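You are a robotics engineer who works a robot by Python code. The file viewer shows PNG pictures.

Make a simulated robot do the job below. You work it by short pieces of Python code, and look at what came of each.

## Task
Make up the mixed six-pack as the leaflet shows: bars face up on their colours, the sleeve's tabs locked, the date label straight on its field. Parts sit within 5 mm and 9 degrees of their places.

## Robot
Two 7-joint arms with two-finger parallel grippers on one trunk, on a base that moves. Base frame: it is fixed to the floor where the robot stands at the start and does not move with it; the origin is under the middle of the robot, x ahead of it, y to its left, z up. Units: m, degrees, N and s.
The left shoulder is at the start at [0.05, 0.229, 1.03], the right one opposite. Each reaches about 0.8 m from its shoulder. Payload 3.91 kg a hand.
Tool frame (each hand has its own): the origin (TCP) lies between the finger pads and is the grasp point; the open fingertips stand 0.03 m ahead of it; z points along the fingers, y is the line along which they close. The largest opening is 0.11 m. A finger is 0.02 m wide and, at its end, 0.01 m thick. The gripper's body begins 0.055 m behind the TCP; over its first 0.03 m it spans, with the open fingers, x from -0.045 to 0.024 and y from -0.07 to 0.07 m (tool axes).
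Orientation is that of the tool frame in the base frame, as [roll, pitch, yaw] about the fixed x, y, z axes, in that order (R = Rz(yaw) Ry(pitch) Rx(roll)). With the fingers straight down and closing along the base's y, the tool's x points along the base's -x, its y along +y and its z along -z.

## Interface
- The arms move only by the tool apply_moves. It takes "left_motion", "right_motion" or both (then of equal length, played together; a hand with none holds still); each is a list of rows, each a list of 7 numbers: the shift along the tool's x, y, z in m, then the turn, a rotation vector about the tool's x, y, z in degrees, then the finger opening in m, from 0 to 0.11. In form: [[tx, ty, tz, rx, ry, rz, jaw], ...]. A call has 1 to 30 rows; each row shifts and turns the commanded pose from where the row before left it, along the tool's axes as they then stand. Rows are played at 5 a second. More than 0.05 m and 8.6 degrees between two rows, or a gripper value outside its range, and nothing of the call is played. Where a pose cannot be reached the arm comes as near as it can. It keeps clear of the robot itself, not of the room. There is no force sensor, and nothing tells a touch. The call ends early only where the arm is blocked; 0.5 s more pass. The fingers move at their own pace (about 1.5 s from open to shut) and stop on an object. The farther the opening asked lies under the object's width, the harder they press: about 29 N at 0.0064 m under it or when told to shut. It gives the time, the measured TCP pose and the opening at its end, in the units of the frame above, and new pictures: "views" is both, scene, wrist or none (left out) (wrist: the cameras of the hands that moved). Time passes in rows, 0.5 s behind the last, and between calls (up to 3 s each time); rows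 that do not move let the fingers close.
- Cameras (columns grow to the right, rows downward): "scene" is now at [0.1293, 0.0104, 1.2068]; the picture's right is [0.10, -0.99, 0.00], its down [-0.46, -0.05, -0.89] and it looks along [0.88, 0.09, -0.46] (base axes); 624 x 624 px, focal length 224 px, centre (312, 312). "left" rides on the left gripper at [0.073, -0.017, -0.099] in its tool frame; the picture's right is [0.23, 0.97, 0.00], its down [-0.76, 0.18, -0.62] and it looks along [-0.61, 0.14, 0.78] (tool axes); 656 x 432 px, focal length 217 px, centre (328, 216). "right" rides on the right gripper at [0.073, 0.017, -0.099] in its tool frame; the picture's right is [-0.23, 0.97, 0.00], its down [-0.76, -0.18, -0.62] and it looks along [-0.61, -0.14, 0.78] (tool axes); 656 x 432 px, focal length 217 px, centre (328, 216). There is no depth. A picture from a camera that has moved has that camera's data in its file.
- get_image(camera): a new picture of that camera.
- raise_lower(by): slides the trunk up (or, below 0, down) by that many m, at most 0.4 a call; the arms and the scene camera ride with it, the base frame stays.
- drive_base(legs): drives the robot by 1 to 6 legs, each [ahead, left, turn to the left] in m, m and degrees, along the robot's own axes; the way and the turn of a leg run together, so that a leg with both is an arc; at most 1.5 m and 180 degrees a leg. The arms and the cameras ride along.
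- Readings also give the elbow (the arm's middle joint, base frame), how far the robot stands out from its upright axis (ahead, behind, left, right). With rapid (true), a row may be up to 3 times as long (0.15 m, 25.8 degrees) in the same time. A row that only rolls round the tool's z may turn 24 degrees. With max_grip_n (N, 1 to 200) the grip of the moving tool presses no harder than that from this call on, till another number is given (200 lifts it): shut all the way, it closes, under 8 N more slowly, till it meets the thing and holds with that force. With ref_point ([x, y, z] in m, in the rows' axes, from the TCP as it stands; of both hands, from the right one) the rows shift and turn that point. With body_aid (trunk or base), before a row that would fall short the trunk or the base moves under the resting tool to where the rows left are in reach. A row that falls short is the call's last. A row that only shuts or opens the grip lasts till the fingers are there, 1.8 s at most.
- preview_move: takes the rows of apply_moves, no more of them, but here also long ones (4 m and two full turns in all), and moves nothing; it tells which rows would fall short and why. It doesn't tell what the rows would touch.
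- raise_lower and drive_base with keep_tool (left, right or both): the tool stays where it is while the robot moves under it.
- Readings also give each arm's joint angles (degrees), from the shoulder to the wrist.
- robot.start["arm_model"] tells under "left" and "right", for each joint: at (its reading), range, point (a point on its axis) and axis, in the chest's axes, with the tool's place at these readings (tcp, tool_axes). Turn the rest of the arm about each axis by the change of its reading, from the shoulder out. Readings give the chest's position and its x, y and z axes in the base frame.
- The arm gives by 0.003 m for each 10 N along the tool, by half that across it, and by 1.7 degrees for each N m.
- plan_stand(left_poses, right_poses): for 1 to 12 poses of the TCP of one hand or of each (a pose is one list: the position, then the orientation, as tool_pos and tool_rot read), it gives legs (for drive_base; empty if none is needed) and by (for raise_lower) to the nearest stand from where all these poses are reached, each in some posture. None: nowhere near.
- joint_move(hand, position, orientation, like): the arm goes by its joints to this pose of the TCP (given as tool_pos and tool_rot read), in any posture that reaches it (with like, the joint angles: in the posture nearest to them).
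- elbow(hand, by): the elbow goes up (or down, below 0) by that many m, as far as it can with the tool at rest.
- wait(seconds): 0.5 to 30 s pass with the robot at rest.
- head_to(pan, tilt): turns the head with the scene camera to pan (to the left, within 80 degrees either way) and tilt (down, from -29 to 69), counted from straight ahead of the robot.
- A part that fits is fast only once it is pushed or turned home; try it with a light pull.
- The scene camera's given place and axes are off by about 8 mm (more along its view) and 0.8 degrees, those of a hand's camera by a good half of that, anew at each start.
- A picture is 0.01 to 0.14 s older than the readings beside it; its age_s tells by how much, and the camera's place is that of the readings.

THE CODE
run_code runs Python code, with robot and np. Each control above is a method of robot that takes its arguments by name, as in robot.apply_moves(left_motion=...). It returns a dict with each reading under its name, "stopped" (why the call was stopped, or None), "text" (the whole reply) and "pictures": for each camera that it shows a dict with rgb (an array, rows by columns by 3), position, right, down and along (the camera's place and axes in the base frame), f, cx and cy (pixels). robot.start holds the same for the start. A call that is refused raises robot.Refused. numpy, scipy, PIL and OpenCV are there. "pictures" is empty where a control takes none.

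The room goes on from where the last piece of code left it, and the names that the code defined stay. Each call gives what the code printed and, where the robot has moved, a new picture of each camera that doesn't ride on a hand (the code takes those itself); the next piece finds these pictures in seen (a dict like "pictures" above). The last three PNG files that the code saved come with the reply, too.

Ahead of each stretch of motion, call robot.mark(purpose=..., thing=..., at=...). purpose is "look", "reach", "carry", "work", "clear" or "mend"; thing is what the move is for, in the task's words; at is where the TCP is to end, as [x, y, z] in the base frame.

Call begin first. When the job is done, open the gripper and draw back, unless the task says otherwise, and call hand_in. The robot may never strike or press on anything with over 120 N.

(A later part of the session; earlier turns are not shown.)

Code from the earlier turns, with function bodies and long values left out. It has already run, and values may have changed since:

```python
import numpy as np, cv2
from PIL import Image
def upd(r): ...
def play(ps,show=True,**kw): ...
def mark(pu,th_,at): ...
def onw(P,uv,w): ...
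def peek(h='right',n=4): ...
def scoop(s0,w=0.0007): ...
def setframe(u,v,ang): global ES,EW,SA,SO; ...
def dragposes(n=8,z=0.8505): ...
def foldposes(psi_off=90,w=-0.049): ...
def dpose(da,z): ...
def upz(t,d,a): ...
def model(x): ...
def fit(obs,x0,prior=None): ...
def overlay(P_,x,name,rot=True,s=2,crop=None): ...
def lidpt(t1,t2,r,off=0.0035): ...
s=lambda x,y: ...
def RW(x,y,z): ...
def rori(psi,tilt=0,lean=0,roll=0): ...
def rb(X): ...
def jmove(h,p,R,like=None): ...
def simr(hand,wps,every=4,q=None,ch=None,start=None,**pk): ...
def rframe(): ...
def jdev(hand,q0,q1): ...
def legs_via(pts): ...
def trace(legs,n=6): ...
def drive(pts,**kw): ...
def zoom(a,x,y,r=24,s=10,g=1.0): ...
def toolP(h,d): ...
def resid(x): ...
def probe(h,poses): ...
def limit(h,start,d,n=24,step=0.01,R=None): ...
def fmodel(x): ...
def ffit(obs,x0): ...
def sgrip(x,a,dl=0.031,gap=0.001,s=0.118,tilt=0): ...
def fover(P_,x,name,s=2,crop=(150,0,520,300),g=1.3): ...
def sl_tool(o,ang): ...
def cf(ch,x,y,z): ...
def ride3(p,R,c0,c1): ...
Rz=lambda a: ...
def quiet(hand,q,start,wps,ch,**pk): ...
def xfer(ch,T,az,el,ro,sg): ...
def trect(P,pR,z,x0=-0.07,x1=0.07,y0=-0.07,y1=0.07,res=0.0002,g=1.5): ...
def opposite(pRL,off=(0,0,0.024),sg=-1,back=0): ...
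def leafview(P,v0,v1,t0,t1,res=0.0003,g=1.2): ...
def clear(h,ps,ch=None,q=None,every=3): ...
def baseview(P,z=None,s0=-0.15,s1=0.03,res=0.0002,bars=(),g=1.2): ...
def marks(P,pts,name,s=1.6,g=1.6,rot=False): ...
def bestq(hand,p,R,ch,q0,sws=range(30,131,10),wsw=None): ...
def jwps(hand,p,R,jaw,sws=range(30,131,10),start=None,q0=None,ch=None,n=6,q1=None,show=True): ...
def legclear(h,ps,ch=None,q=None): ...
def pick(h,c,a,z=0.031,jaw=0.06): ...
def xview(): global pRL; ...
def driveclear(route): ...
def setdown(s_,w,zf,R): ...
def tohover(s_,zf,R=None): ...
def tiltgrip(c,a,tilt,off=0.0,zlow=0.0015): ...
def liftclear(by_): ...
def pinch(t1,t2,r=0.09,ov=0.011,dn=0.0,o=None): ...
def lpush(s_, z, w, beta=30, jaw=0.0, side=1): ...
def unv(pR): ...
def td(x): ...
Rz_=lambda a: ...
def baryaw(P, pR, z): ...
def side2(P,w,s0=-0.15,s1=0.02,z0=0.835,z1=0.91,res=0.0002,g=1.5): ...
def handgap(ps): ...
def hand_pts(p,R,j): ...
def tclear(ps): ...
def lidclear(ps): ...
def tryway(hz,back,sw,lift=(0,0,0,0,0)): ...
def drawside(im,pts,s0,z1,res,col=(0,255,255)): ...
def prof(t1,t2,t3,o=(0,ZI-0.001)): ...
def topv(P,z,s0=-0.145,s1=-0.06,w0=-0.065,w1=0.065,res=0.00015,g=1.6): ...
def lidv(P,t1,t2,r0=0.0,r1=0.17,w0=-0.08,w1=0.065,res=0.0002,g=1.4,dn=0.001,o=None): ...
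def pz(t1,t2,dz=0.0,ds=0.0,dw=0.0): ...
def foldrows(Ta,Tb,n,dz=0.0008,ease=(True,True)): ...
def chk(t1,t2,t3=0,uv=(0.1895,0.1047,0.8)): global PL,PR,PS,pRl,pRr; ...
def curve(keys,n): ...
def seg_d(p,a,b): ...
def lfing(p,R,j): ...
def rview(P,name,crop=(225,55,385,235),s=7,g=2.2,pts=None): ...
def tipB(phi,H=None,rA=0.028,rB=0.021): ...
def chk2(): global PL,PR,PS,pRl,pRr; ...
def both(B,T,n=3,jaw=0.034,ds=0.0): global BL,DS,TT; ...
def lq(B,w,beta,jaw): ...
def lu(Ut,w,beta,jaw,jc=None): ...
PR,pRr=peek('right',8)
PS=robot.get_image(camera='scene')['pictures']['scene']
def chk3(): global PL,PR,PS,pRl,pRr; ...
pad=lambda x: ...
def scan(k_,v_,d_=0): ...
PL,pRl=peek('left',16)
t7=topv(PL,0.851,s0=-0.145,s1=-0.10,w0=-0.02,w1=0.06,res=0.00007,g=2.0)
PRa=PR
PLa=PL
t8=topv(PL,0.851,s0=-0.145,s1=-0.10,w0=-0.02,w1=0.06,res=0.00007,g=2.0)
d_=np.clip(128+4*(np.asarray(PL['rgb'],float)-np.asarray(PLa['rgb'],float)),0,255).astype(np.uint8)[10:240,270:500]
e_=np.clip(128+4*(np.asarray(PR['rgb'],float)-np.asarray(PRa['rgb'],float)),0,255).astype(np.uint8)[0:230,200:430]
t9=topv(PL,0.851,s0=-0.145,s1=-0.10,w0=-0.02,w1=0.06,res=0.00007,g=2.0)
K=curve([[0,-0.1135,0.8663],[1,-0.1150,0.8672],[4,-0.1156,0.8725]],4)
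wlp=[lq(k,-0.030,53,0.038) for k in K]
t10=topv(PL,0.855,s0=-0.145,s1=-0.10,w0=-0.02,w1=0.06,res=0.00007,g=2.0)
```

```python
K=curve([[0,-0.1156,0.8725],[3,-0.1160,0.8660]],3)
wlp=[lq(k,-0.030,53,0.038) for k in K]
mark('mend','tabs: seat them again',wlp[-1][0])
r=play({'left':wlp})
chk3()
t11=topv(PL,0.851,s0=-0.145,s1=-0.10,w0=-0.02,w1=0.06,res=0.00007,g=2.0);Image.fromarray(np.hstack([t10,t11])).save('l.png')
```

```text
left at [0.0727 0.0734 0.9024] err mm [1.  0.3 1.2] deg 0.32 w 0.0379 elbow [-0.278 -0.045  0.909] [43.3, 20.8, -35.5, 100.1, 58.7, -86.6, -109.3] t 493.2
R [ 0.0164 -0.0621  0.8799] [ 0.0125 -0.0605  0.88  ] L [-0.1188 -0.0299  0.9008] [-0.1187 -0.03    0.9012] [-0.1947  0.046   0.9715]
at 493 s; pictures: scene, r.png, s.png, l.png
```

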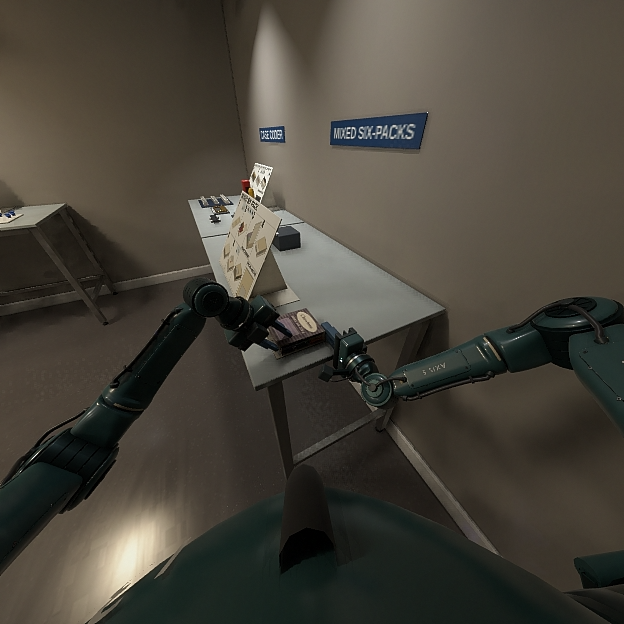

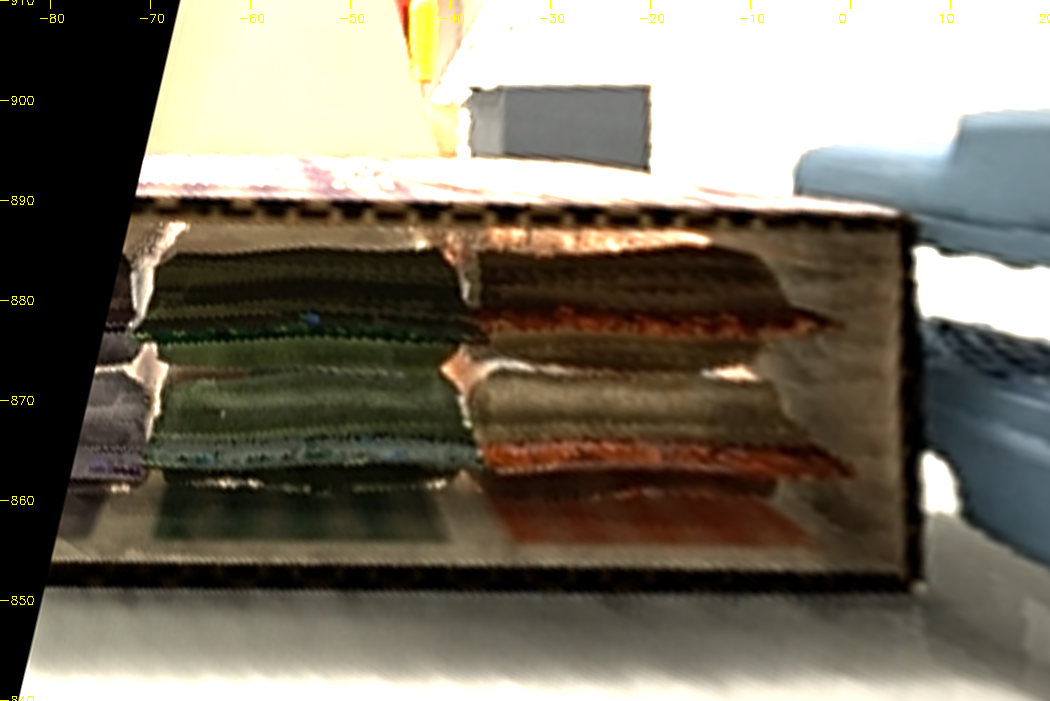

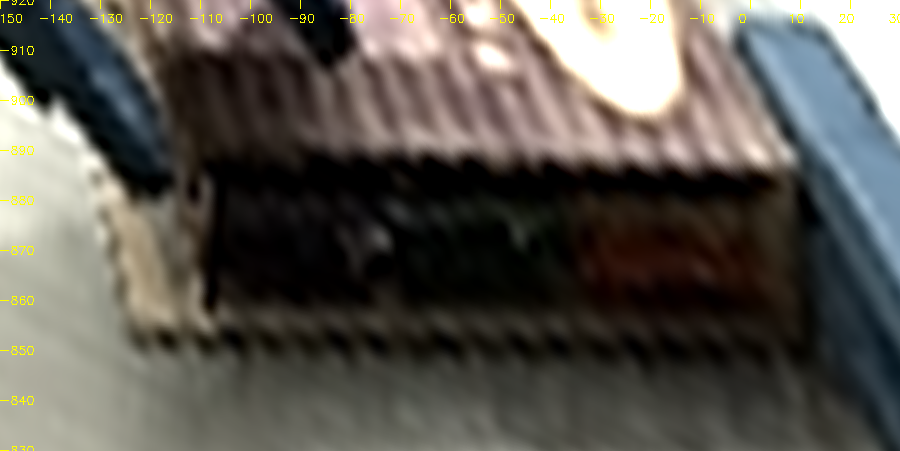

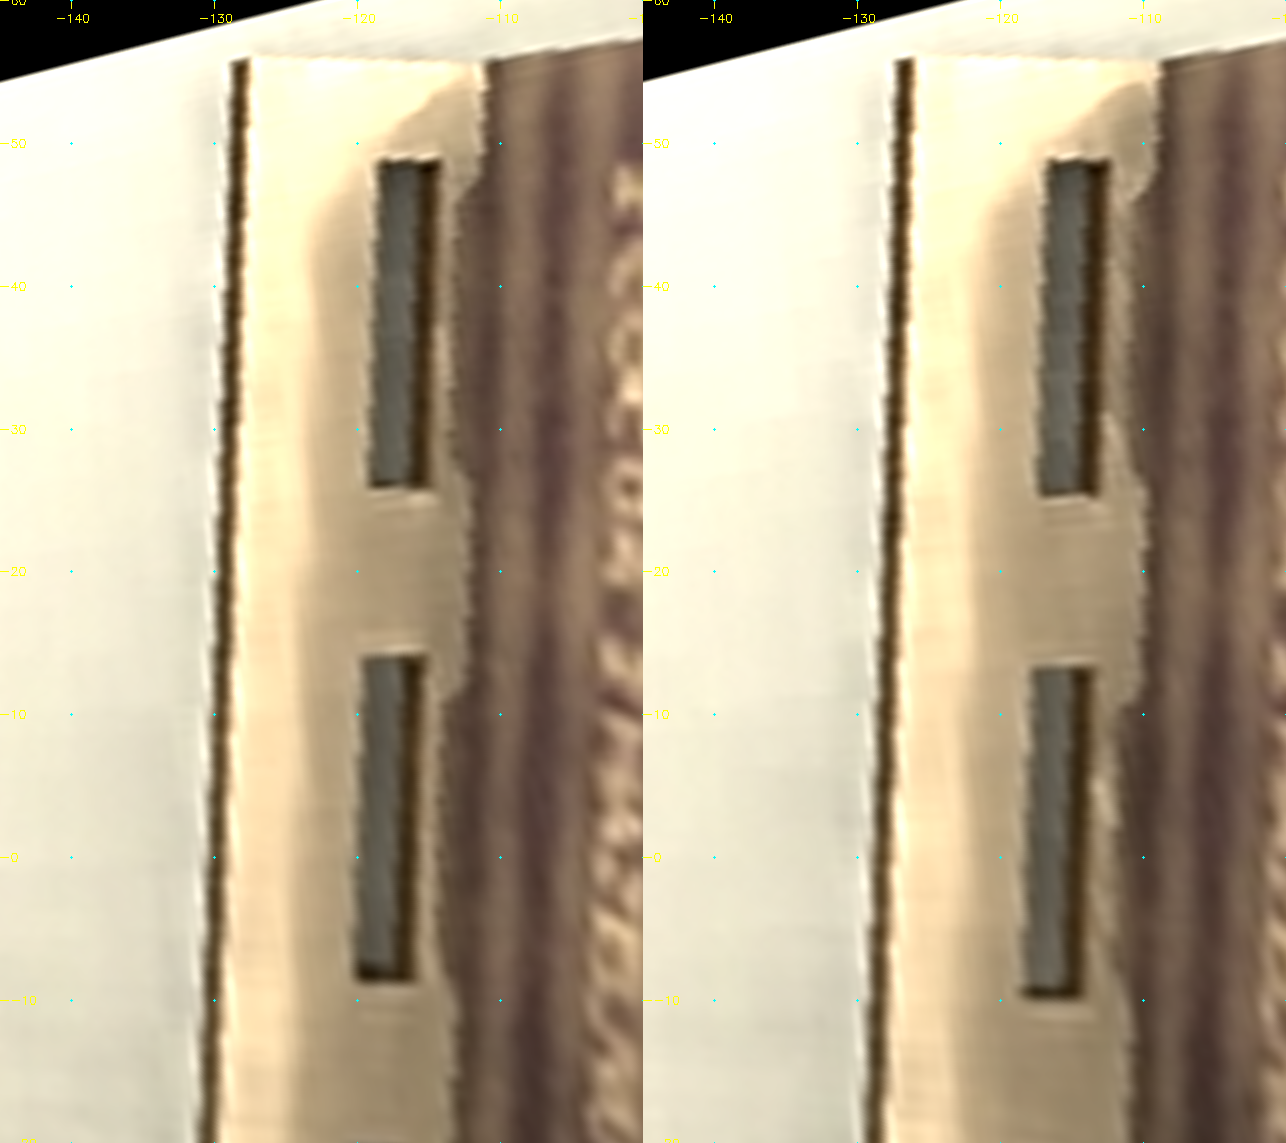

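```python
K=curve([[0,-0.1160,0.8660],[1.5,-0.1172,0.8695],[3,-0.1192,0.8700]],3)
wlp=[lq(k,-0.030,53,0.038) for k in K]
r=play({'left':wlp})
chk3()
t12=topv(PL,0.851,s0=-0.145,s1=-0.10,w0=-0.02,w1=0.06,res=0.00007,g=2.0);Image.fromarray(np.hstack([t11,t12])).save('l.png')
```

```text
left at [0.069  0.0733 0.9038] err mm [ 0.4  0.3 -1.4] deg 0.37 w 0.0386 elbow [-0.28  -0.046  0.911] [43.4, 21.2, -35.3, 100.5, 59.1, -87.1, -109.2] t 494.1
R [ 0.015  -0.0596  0.8797] [ 0.0125 -0.0605  0.88  ] L [-0.1223 -0.0297  0.9022] [-0.1219 -0.03    0.9052] [-0.1978  0.0464  0.9732]
at 494 s; pictures: scene, r.png, s.png, l.png
```

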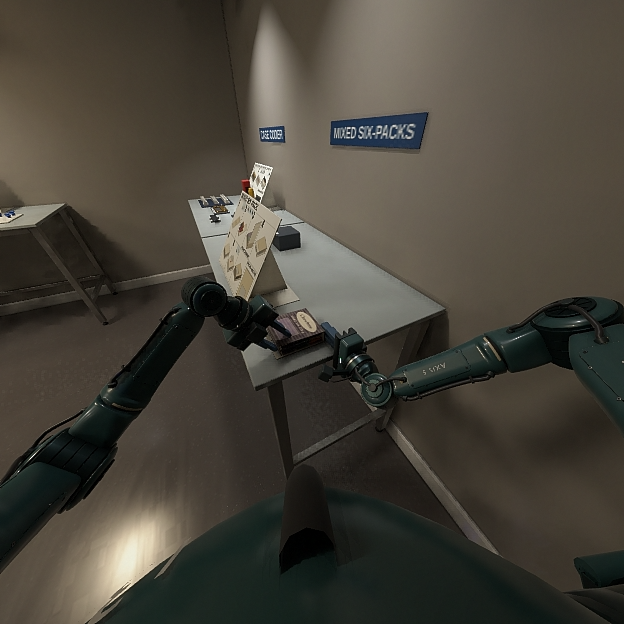

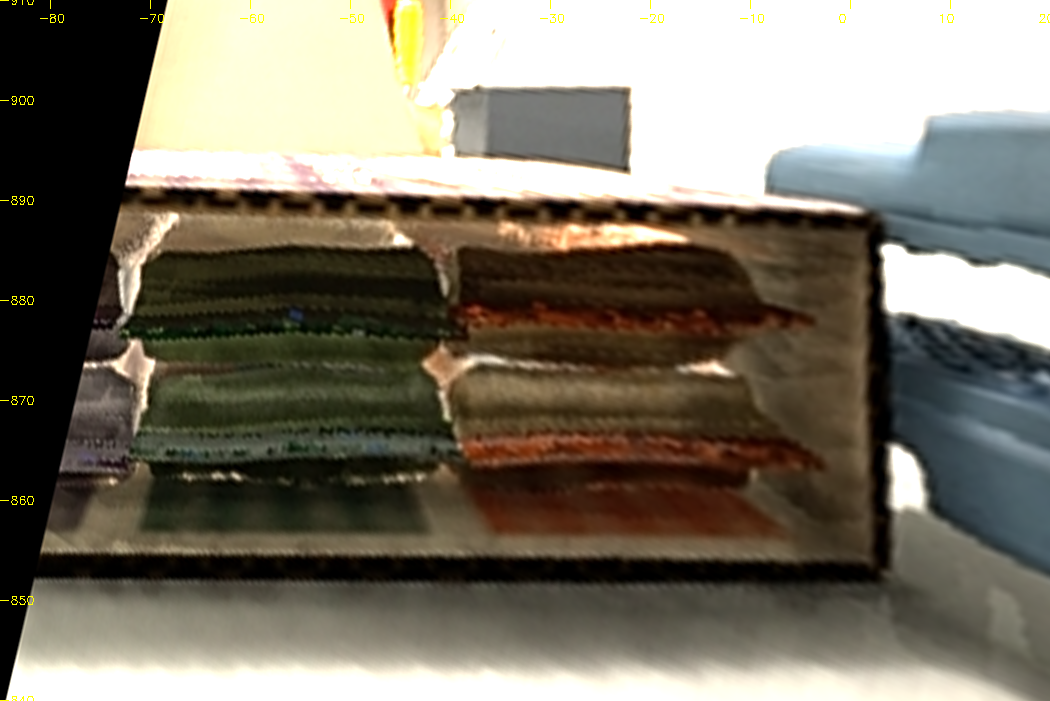

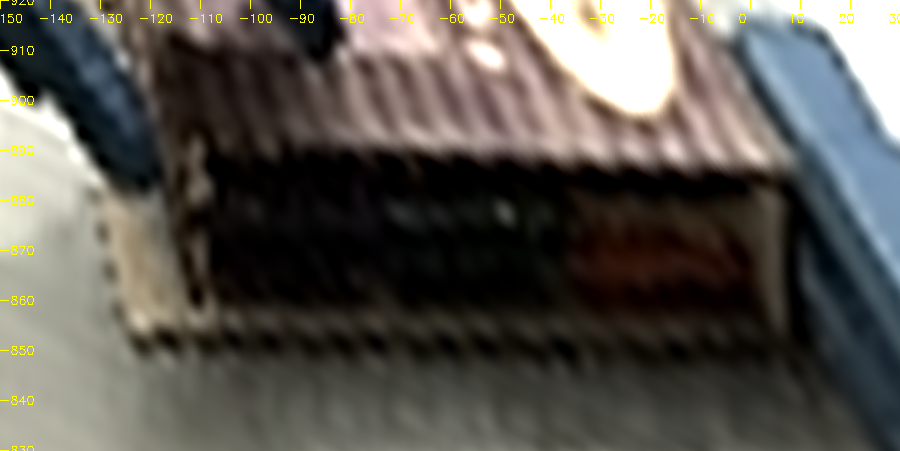

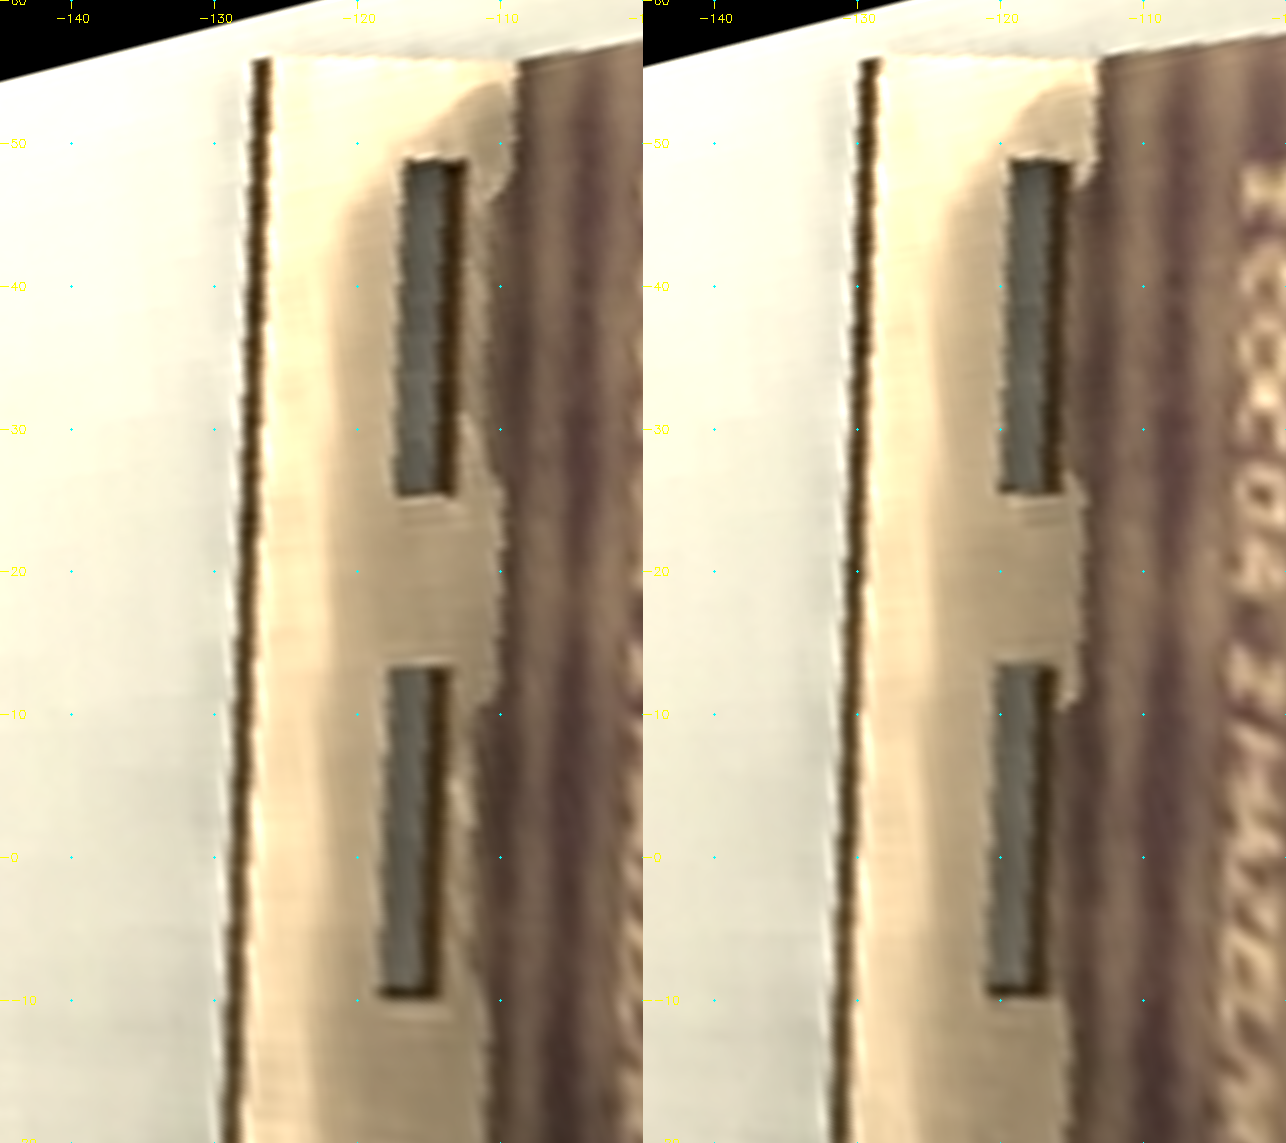

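```python
K=curve([[0,-0.1192,0.8700],[2,-0.1214,0.8698],[4,-0.1214,0.8652]],4)
wlp=[lq(k,-0.030,53,0.038) for k in K]
r=play({'left':wlp})
chk3()
t13=topv(PL,0.851,s0=-0.145,s1=-0.10,w0=-0.02,w1=0.06,res=0.00007,g=2.0);Image.fromarray(np.hstack([t12,t13])).save('l.png')
```

```text
left at [0.0669 0.0739 0.9   ] err mm [ 0.6  0.9 -0.4] deg 0.3 w 0.0377 elbow [-0.283 -0.047  0.908] [42.8, 21.6, -35.2, 100.6, 59.1, -86.7, -109.6] t 495.2
R [ 0.0135 -0.0603  0.8795] [ 0.0125 -0.0605  0.88  ] L [-0.1242 -0.0287  0.9   ] [-0.1241 -0.03    0.9004] [-0.2001  0.0471  0.9709]
at 495 s; pictures: scene, r.png, s.png, l.png
```

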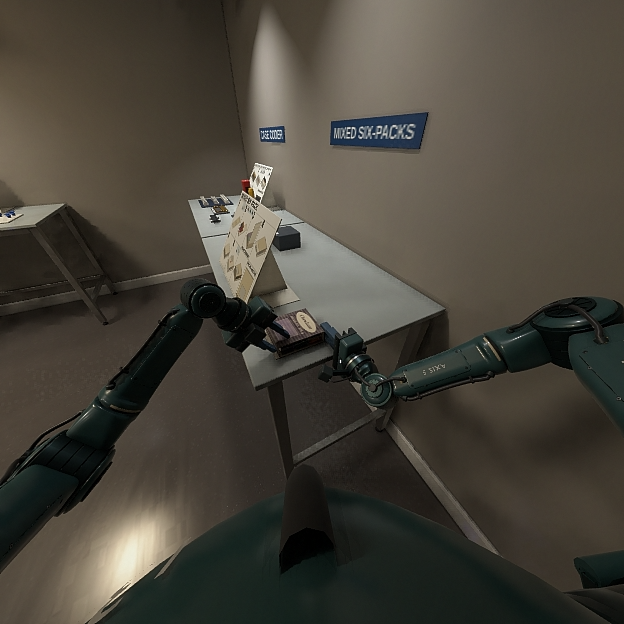

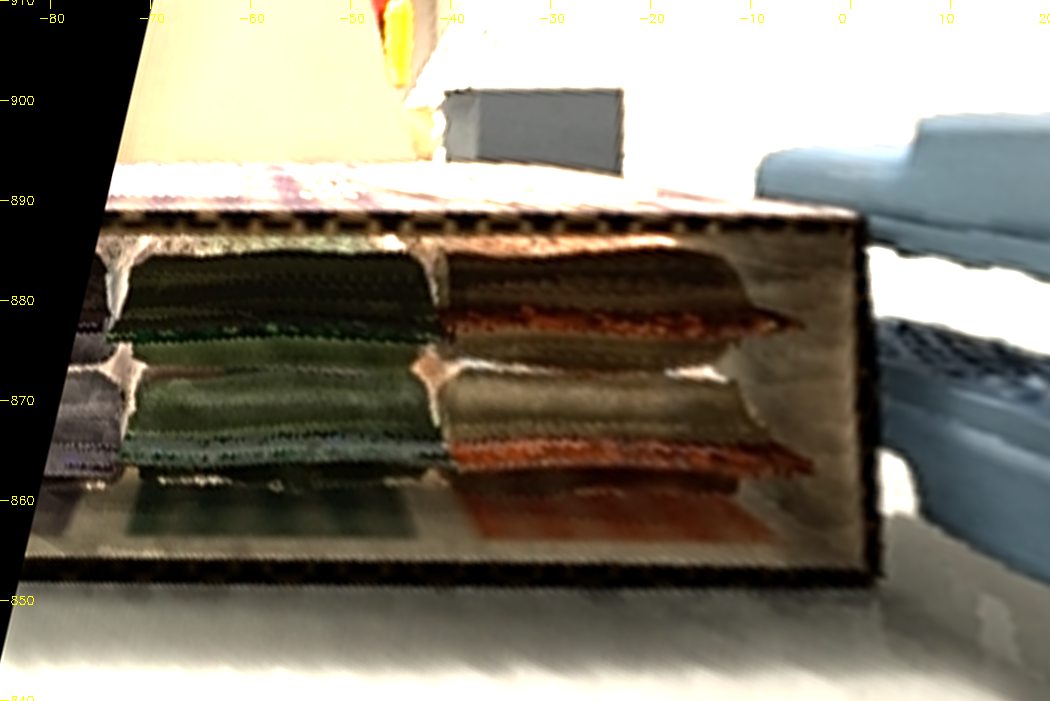

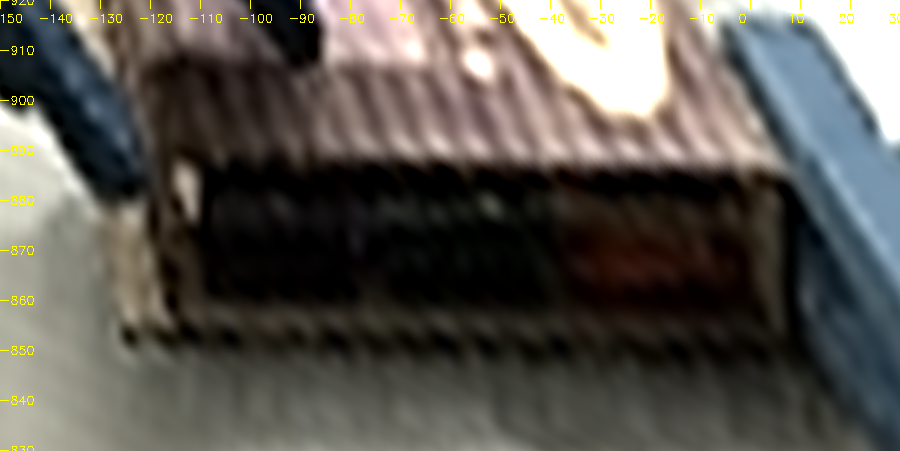

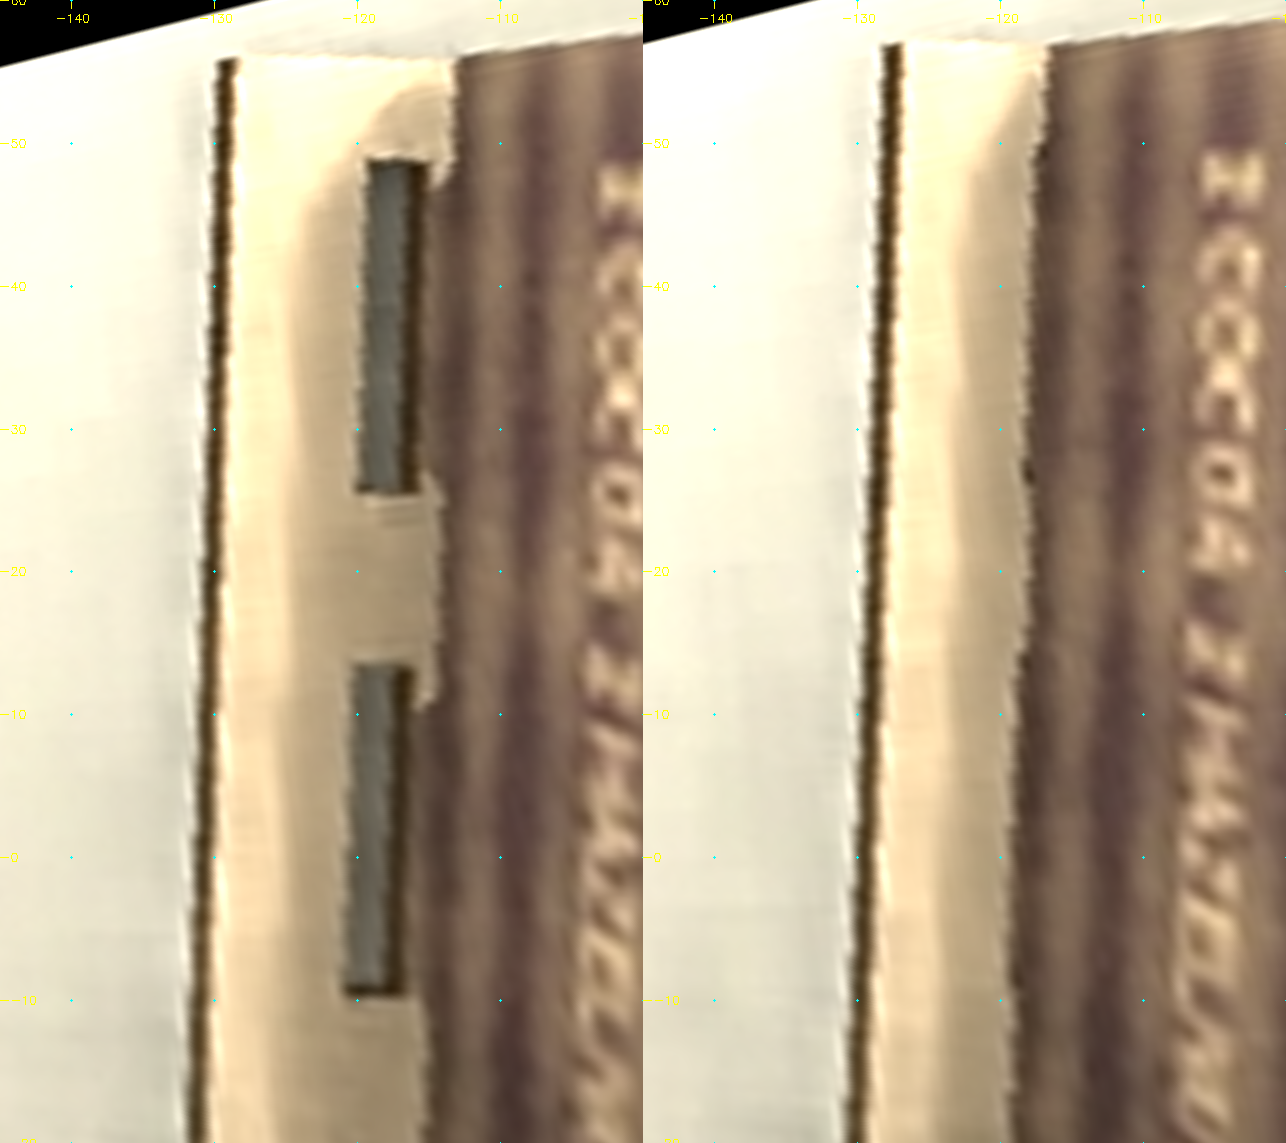

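```python
K=curve([[0,-0.0911,0.8881,-0.030,53,0.038],[3,-0.0901,0.8885,-0.030,58,0.043],[5,-0.0925,0.8935,-0.027,58,0.043],[8,-0.1065,0.8930,-0.002,58,0.043],[10,-0.1078,0.8875,0.001,58,0.043],[13,-0.1065,0.8780,0.001,58,0.043],[16,-0.1065,0.8780,0.001,58,0.043]],16)
wlp=[lu(k[:2],k[2],k[3],k[4],0.038 if i<1 else 0.043) for i,k in enumerate(K)]
mark('work','tabs: press home',wlp[-1][0])
r=play({'left':wlp})
chk3()
t14=topv(PL,0.851,s0=-0.145,s1=-0.10,w0=-0.02,w1=0.06,res=0.00007,g=2.0);Image.fromarray(np.hstack([t13,t14])).save('l.png')
```

```text
left at [0.0487 0.1045 0.8999] err mm [-0.8  0.7  8.1] deg 1.87 w 0.0441 elbow [-0.287 -0.034  0.926] [46.2, 23.1, -35.0, 94.7, 61.4, -88.5, -114.1] t 498.4
R [ 0.0141 -0.0609  0.8802] [ 0.0125 -0.0605  0.88  ] L [-0.1408  0.002   0.8981] [-0.1405  0.001   0.8918] [-0.212   0.0781  0.9734]
at 498 s; pictures: scene, r.png, s.png, l.png
```

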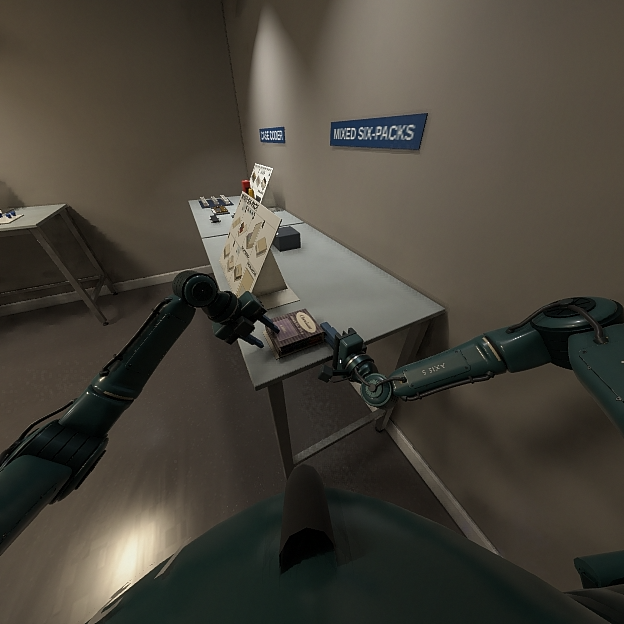

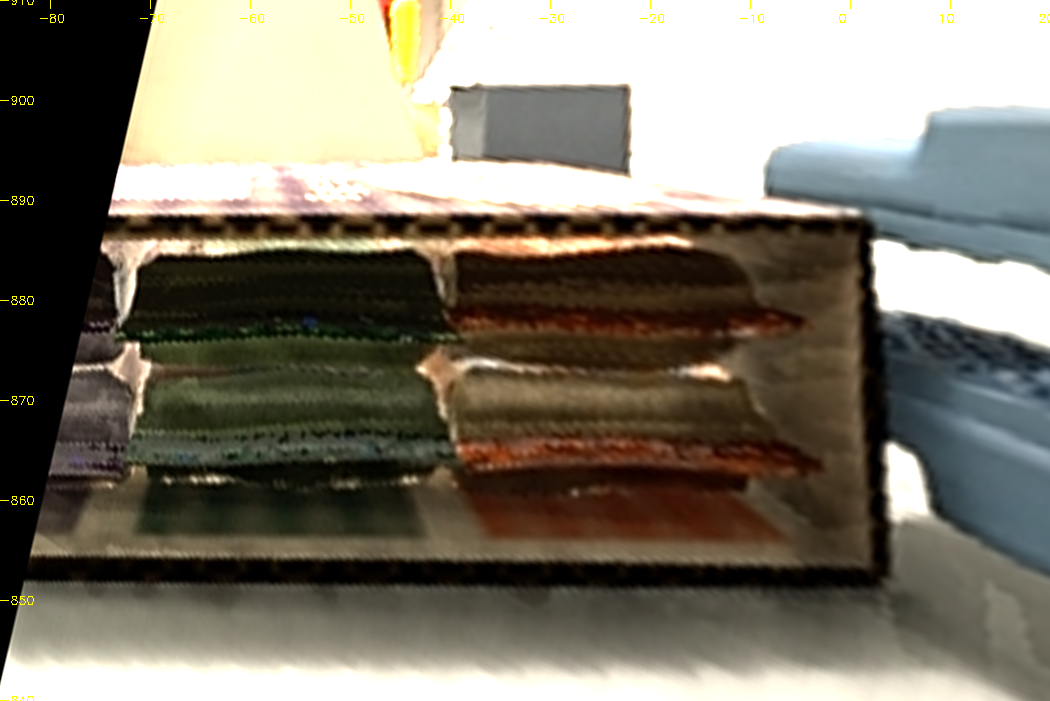

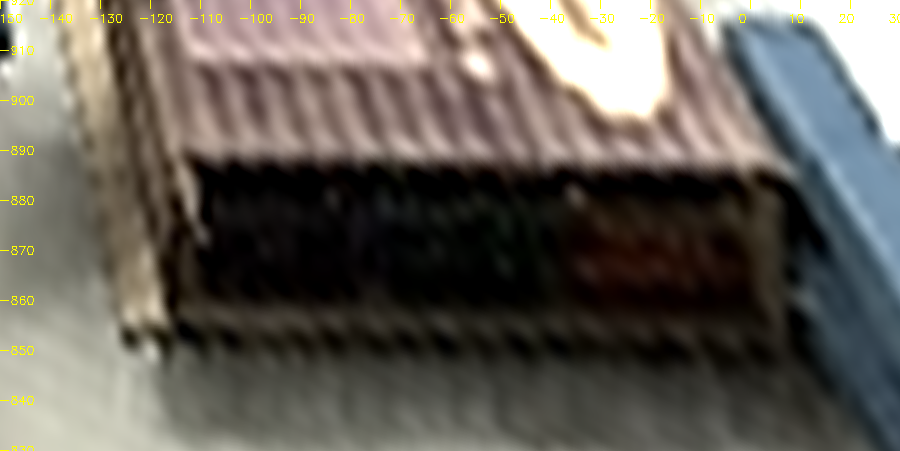

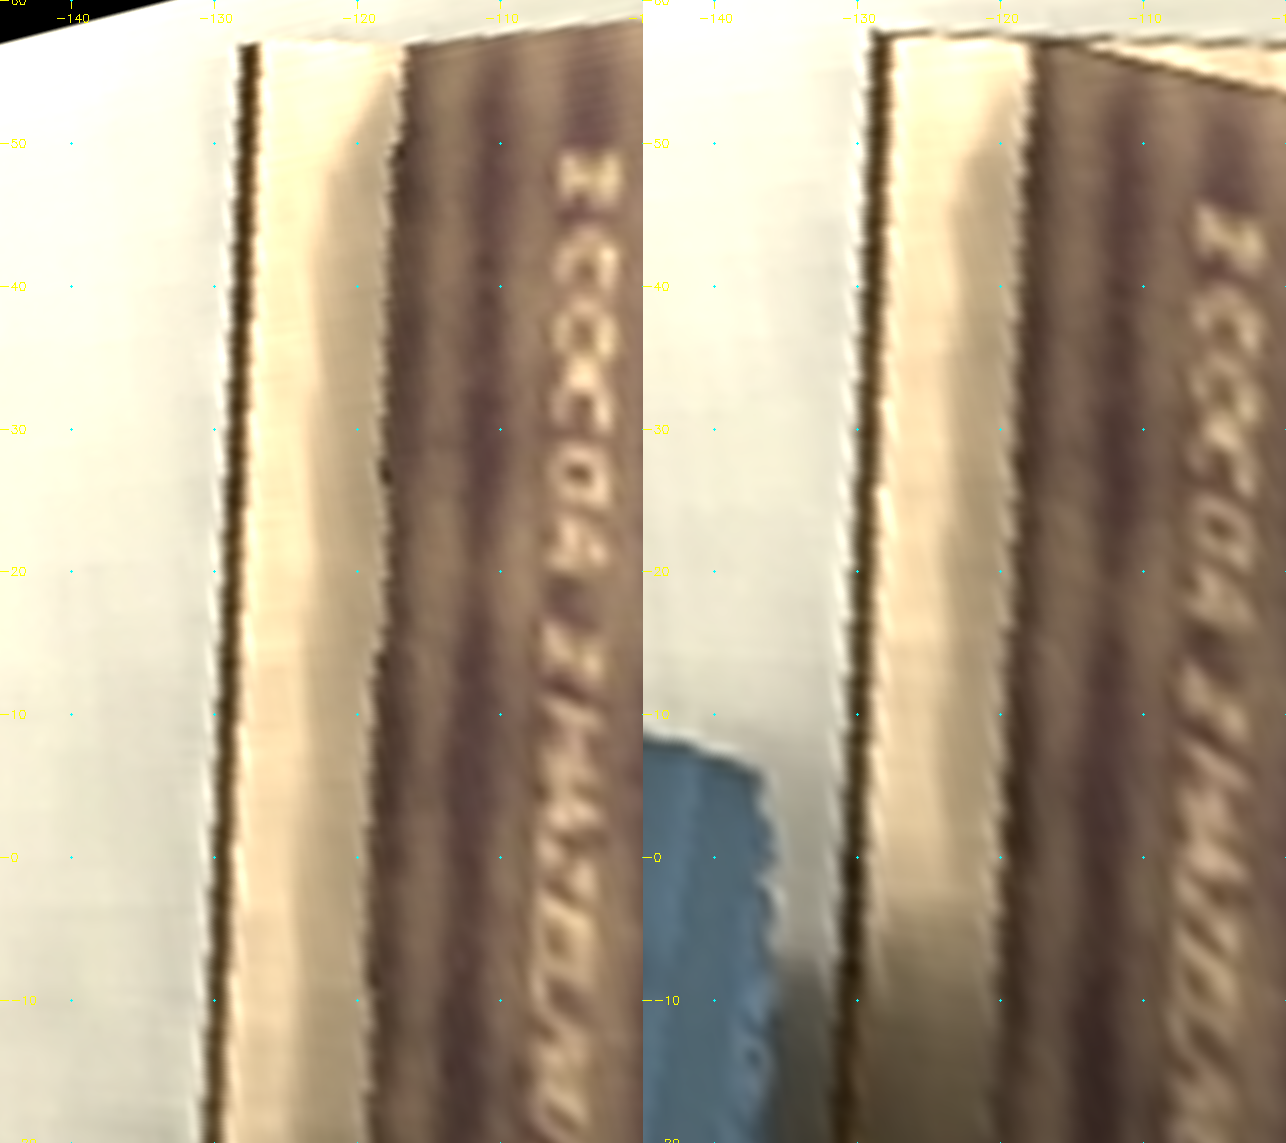

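```python
K=curve([[0,-0.1065,0.8780,0.001],[2,-0.1075,0.8900,0.001],[3,-0.1060,0.8935,-0.002],[6,-0.0915,0.8935,-0.027],[8,-0.0850,0.8935,-0.030],[10,-0.0808,0.8935,-0.030]],10)
wlp=[lu(k[:2],k[2],58,0.043) for k in K]
mark('work','tabs: try the lock',wlp[-1][0])
r=play({'left':wlp})
chk3()
t15=topv(PL,0.851,s0=-0.145,s1=-0.10,w0=-0.02,w1=0.06,res=0.00007,g=2.0);Image.fromarray(np.hstack([t14,t15])).save('l.png')
```

```text
left at [0.0749 0.0752 0.9064] err mm [-0.8  2.1 -0.9] deg 0.73 w 0.0435 elbow [-0.265 -0.036  0.92 ] [47.2, 18.9, -37.7, 97.6, 57.6, -92.1, -107.4] t 500.7
R [ 0.0171 -0.0603  0.8791] [ 0.0125 -0.0605  0.88  ] L [-0.1159 -0.0293  0.9048] [-0.1148 -0.03    0.9073] [-0.1844  0.0471  0.9823]
at 501 s; pictures: scene, r.png, s.png, l.png
```

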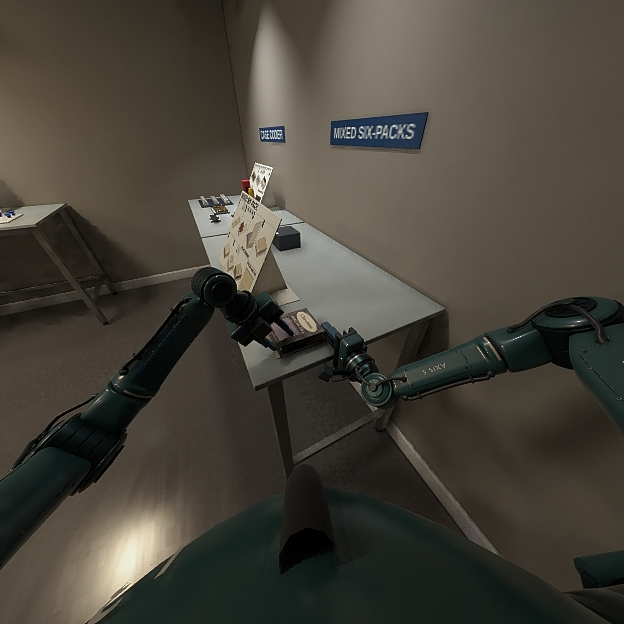

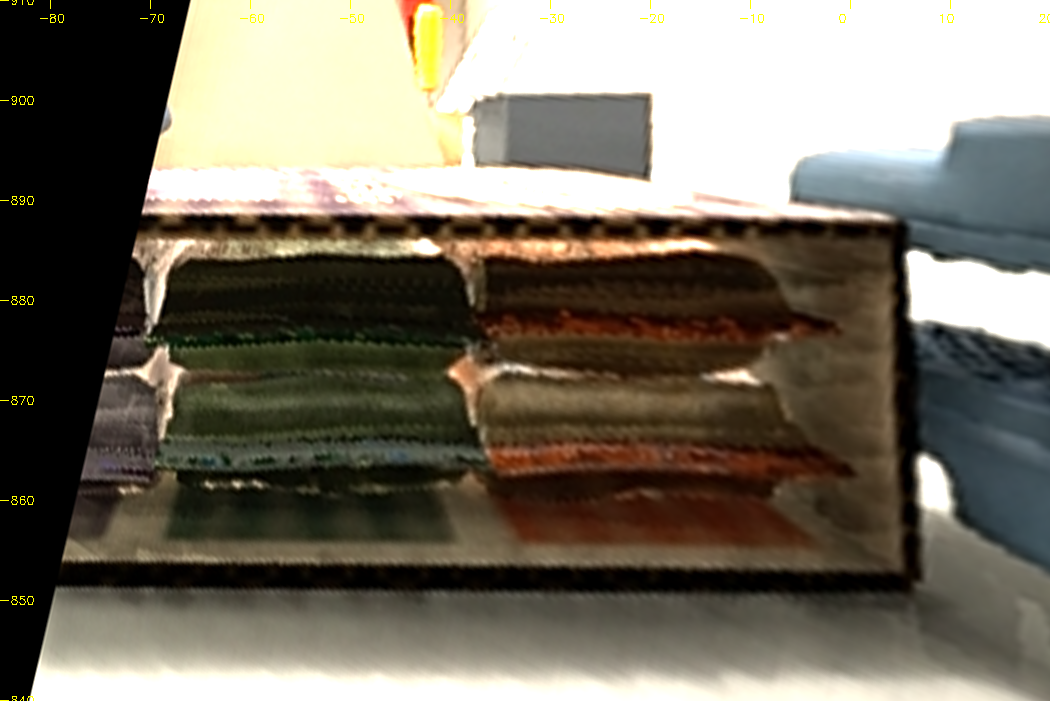

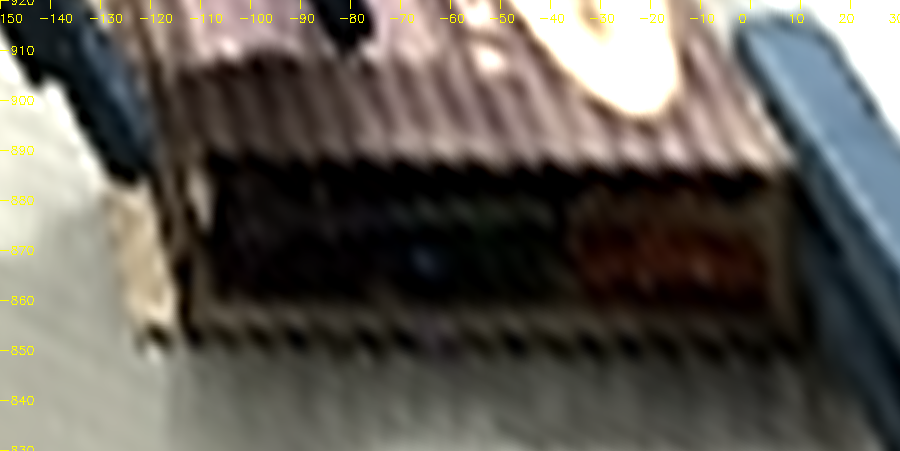

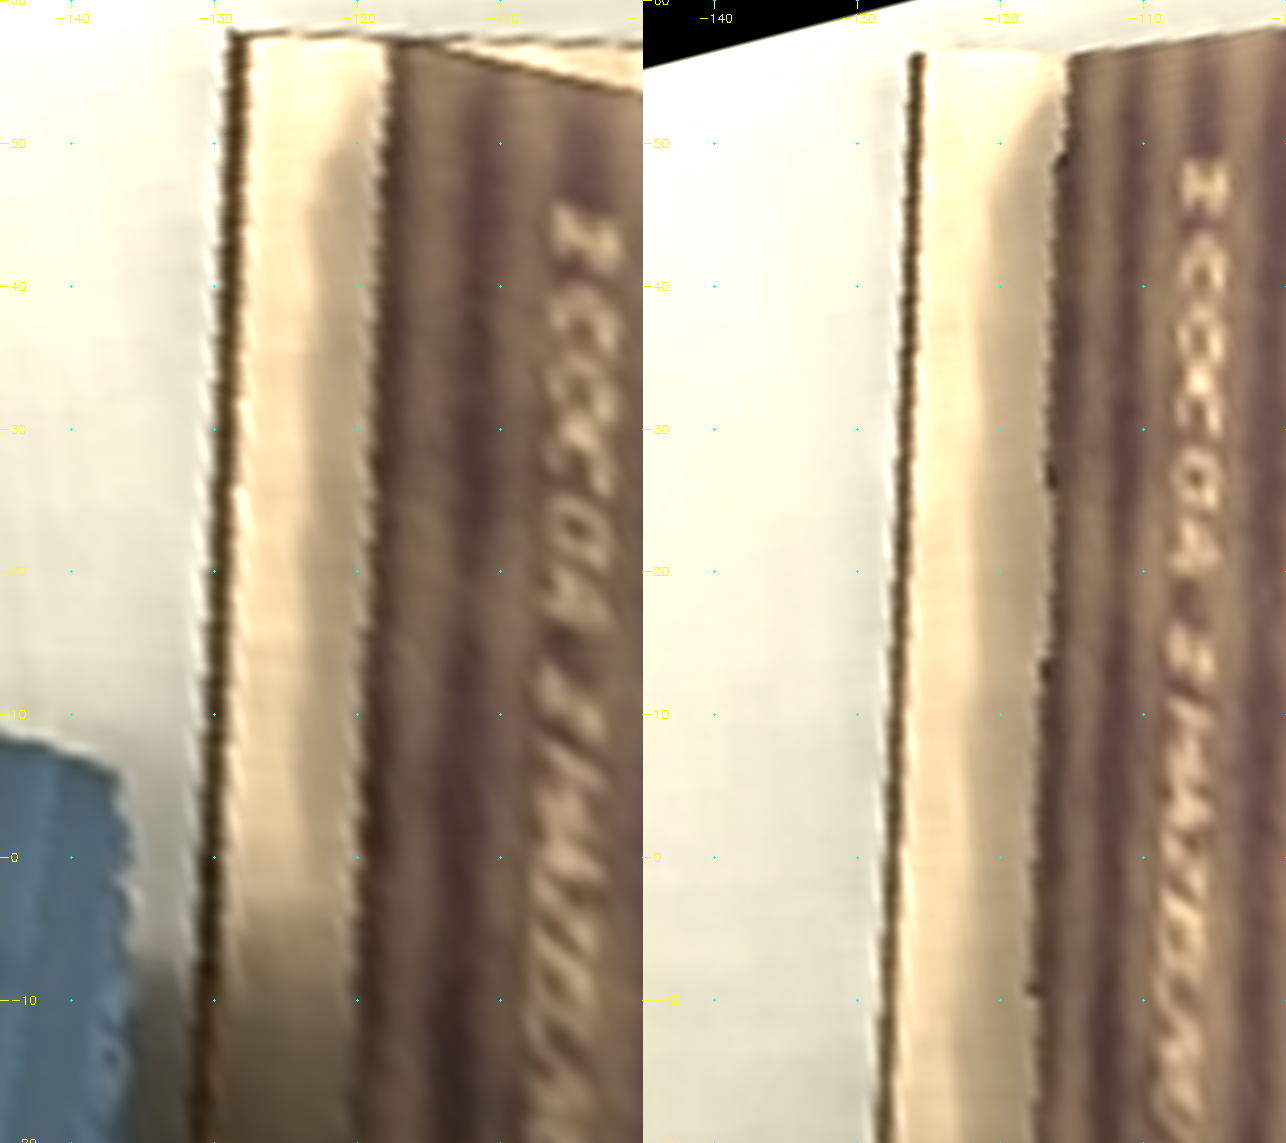

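```python
PRa=PR;PSa=PS
K=curve([[0,-0.0808,0.8935],[3,-0.0815,0.8965]],3)
wlp=[lu(k,-0.030,58,0.043) for k in K]
mark('work','tabs: light pull to try the lock',wlp[-1][0])
r=play({'left':wlp})
chk3()
t16=topv(PL,0.852,s0=-0.145,s1=-0.10,w0=-0.02,w1=0.06,res=0.00007,g=2.0);Image.fromarray(np.hstack([t15,t16])).save('l.png')
```

```text
left at [0.0771 0.0739 0.91  ] err mm [ 2.2  0.8 -0.3] deg 0.59 w 0.0436 elbow [-0.262 -0.033  0.924] [47.6, 18.8, -37.6, 97.5, 57.9, -92.3, -107.3] t 501.6
R [ 0.0173 -0.0603  0.879 ] [ 0.0125 -0.0605  0.88  ] L [-0.1145 -0.0272  0.9083] [-0.1155 -0.03    0.9103] [-0.1834  0.049   0.9856]
at 502 s; pictures: scene, r.png, s.png, l.png
```

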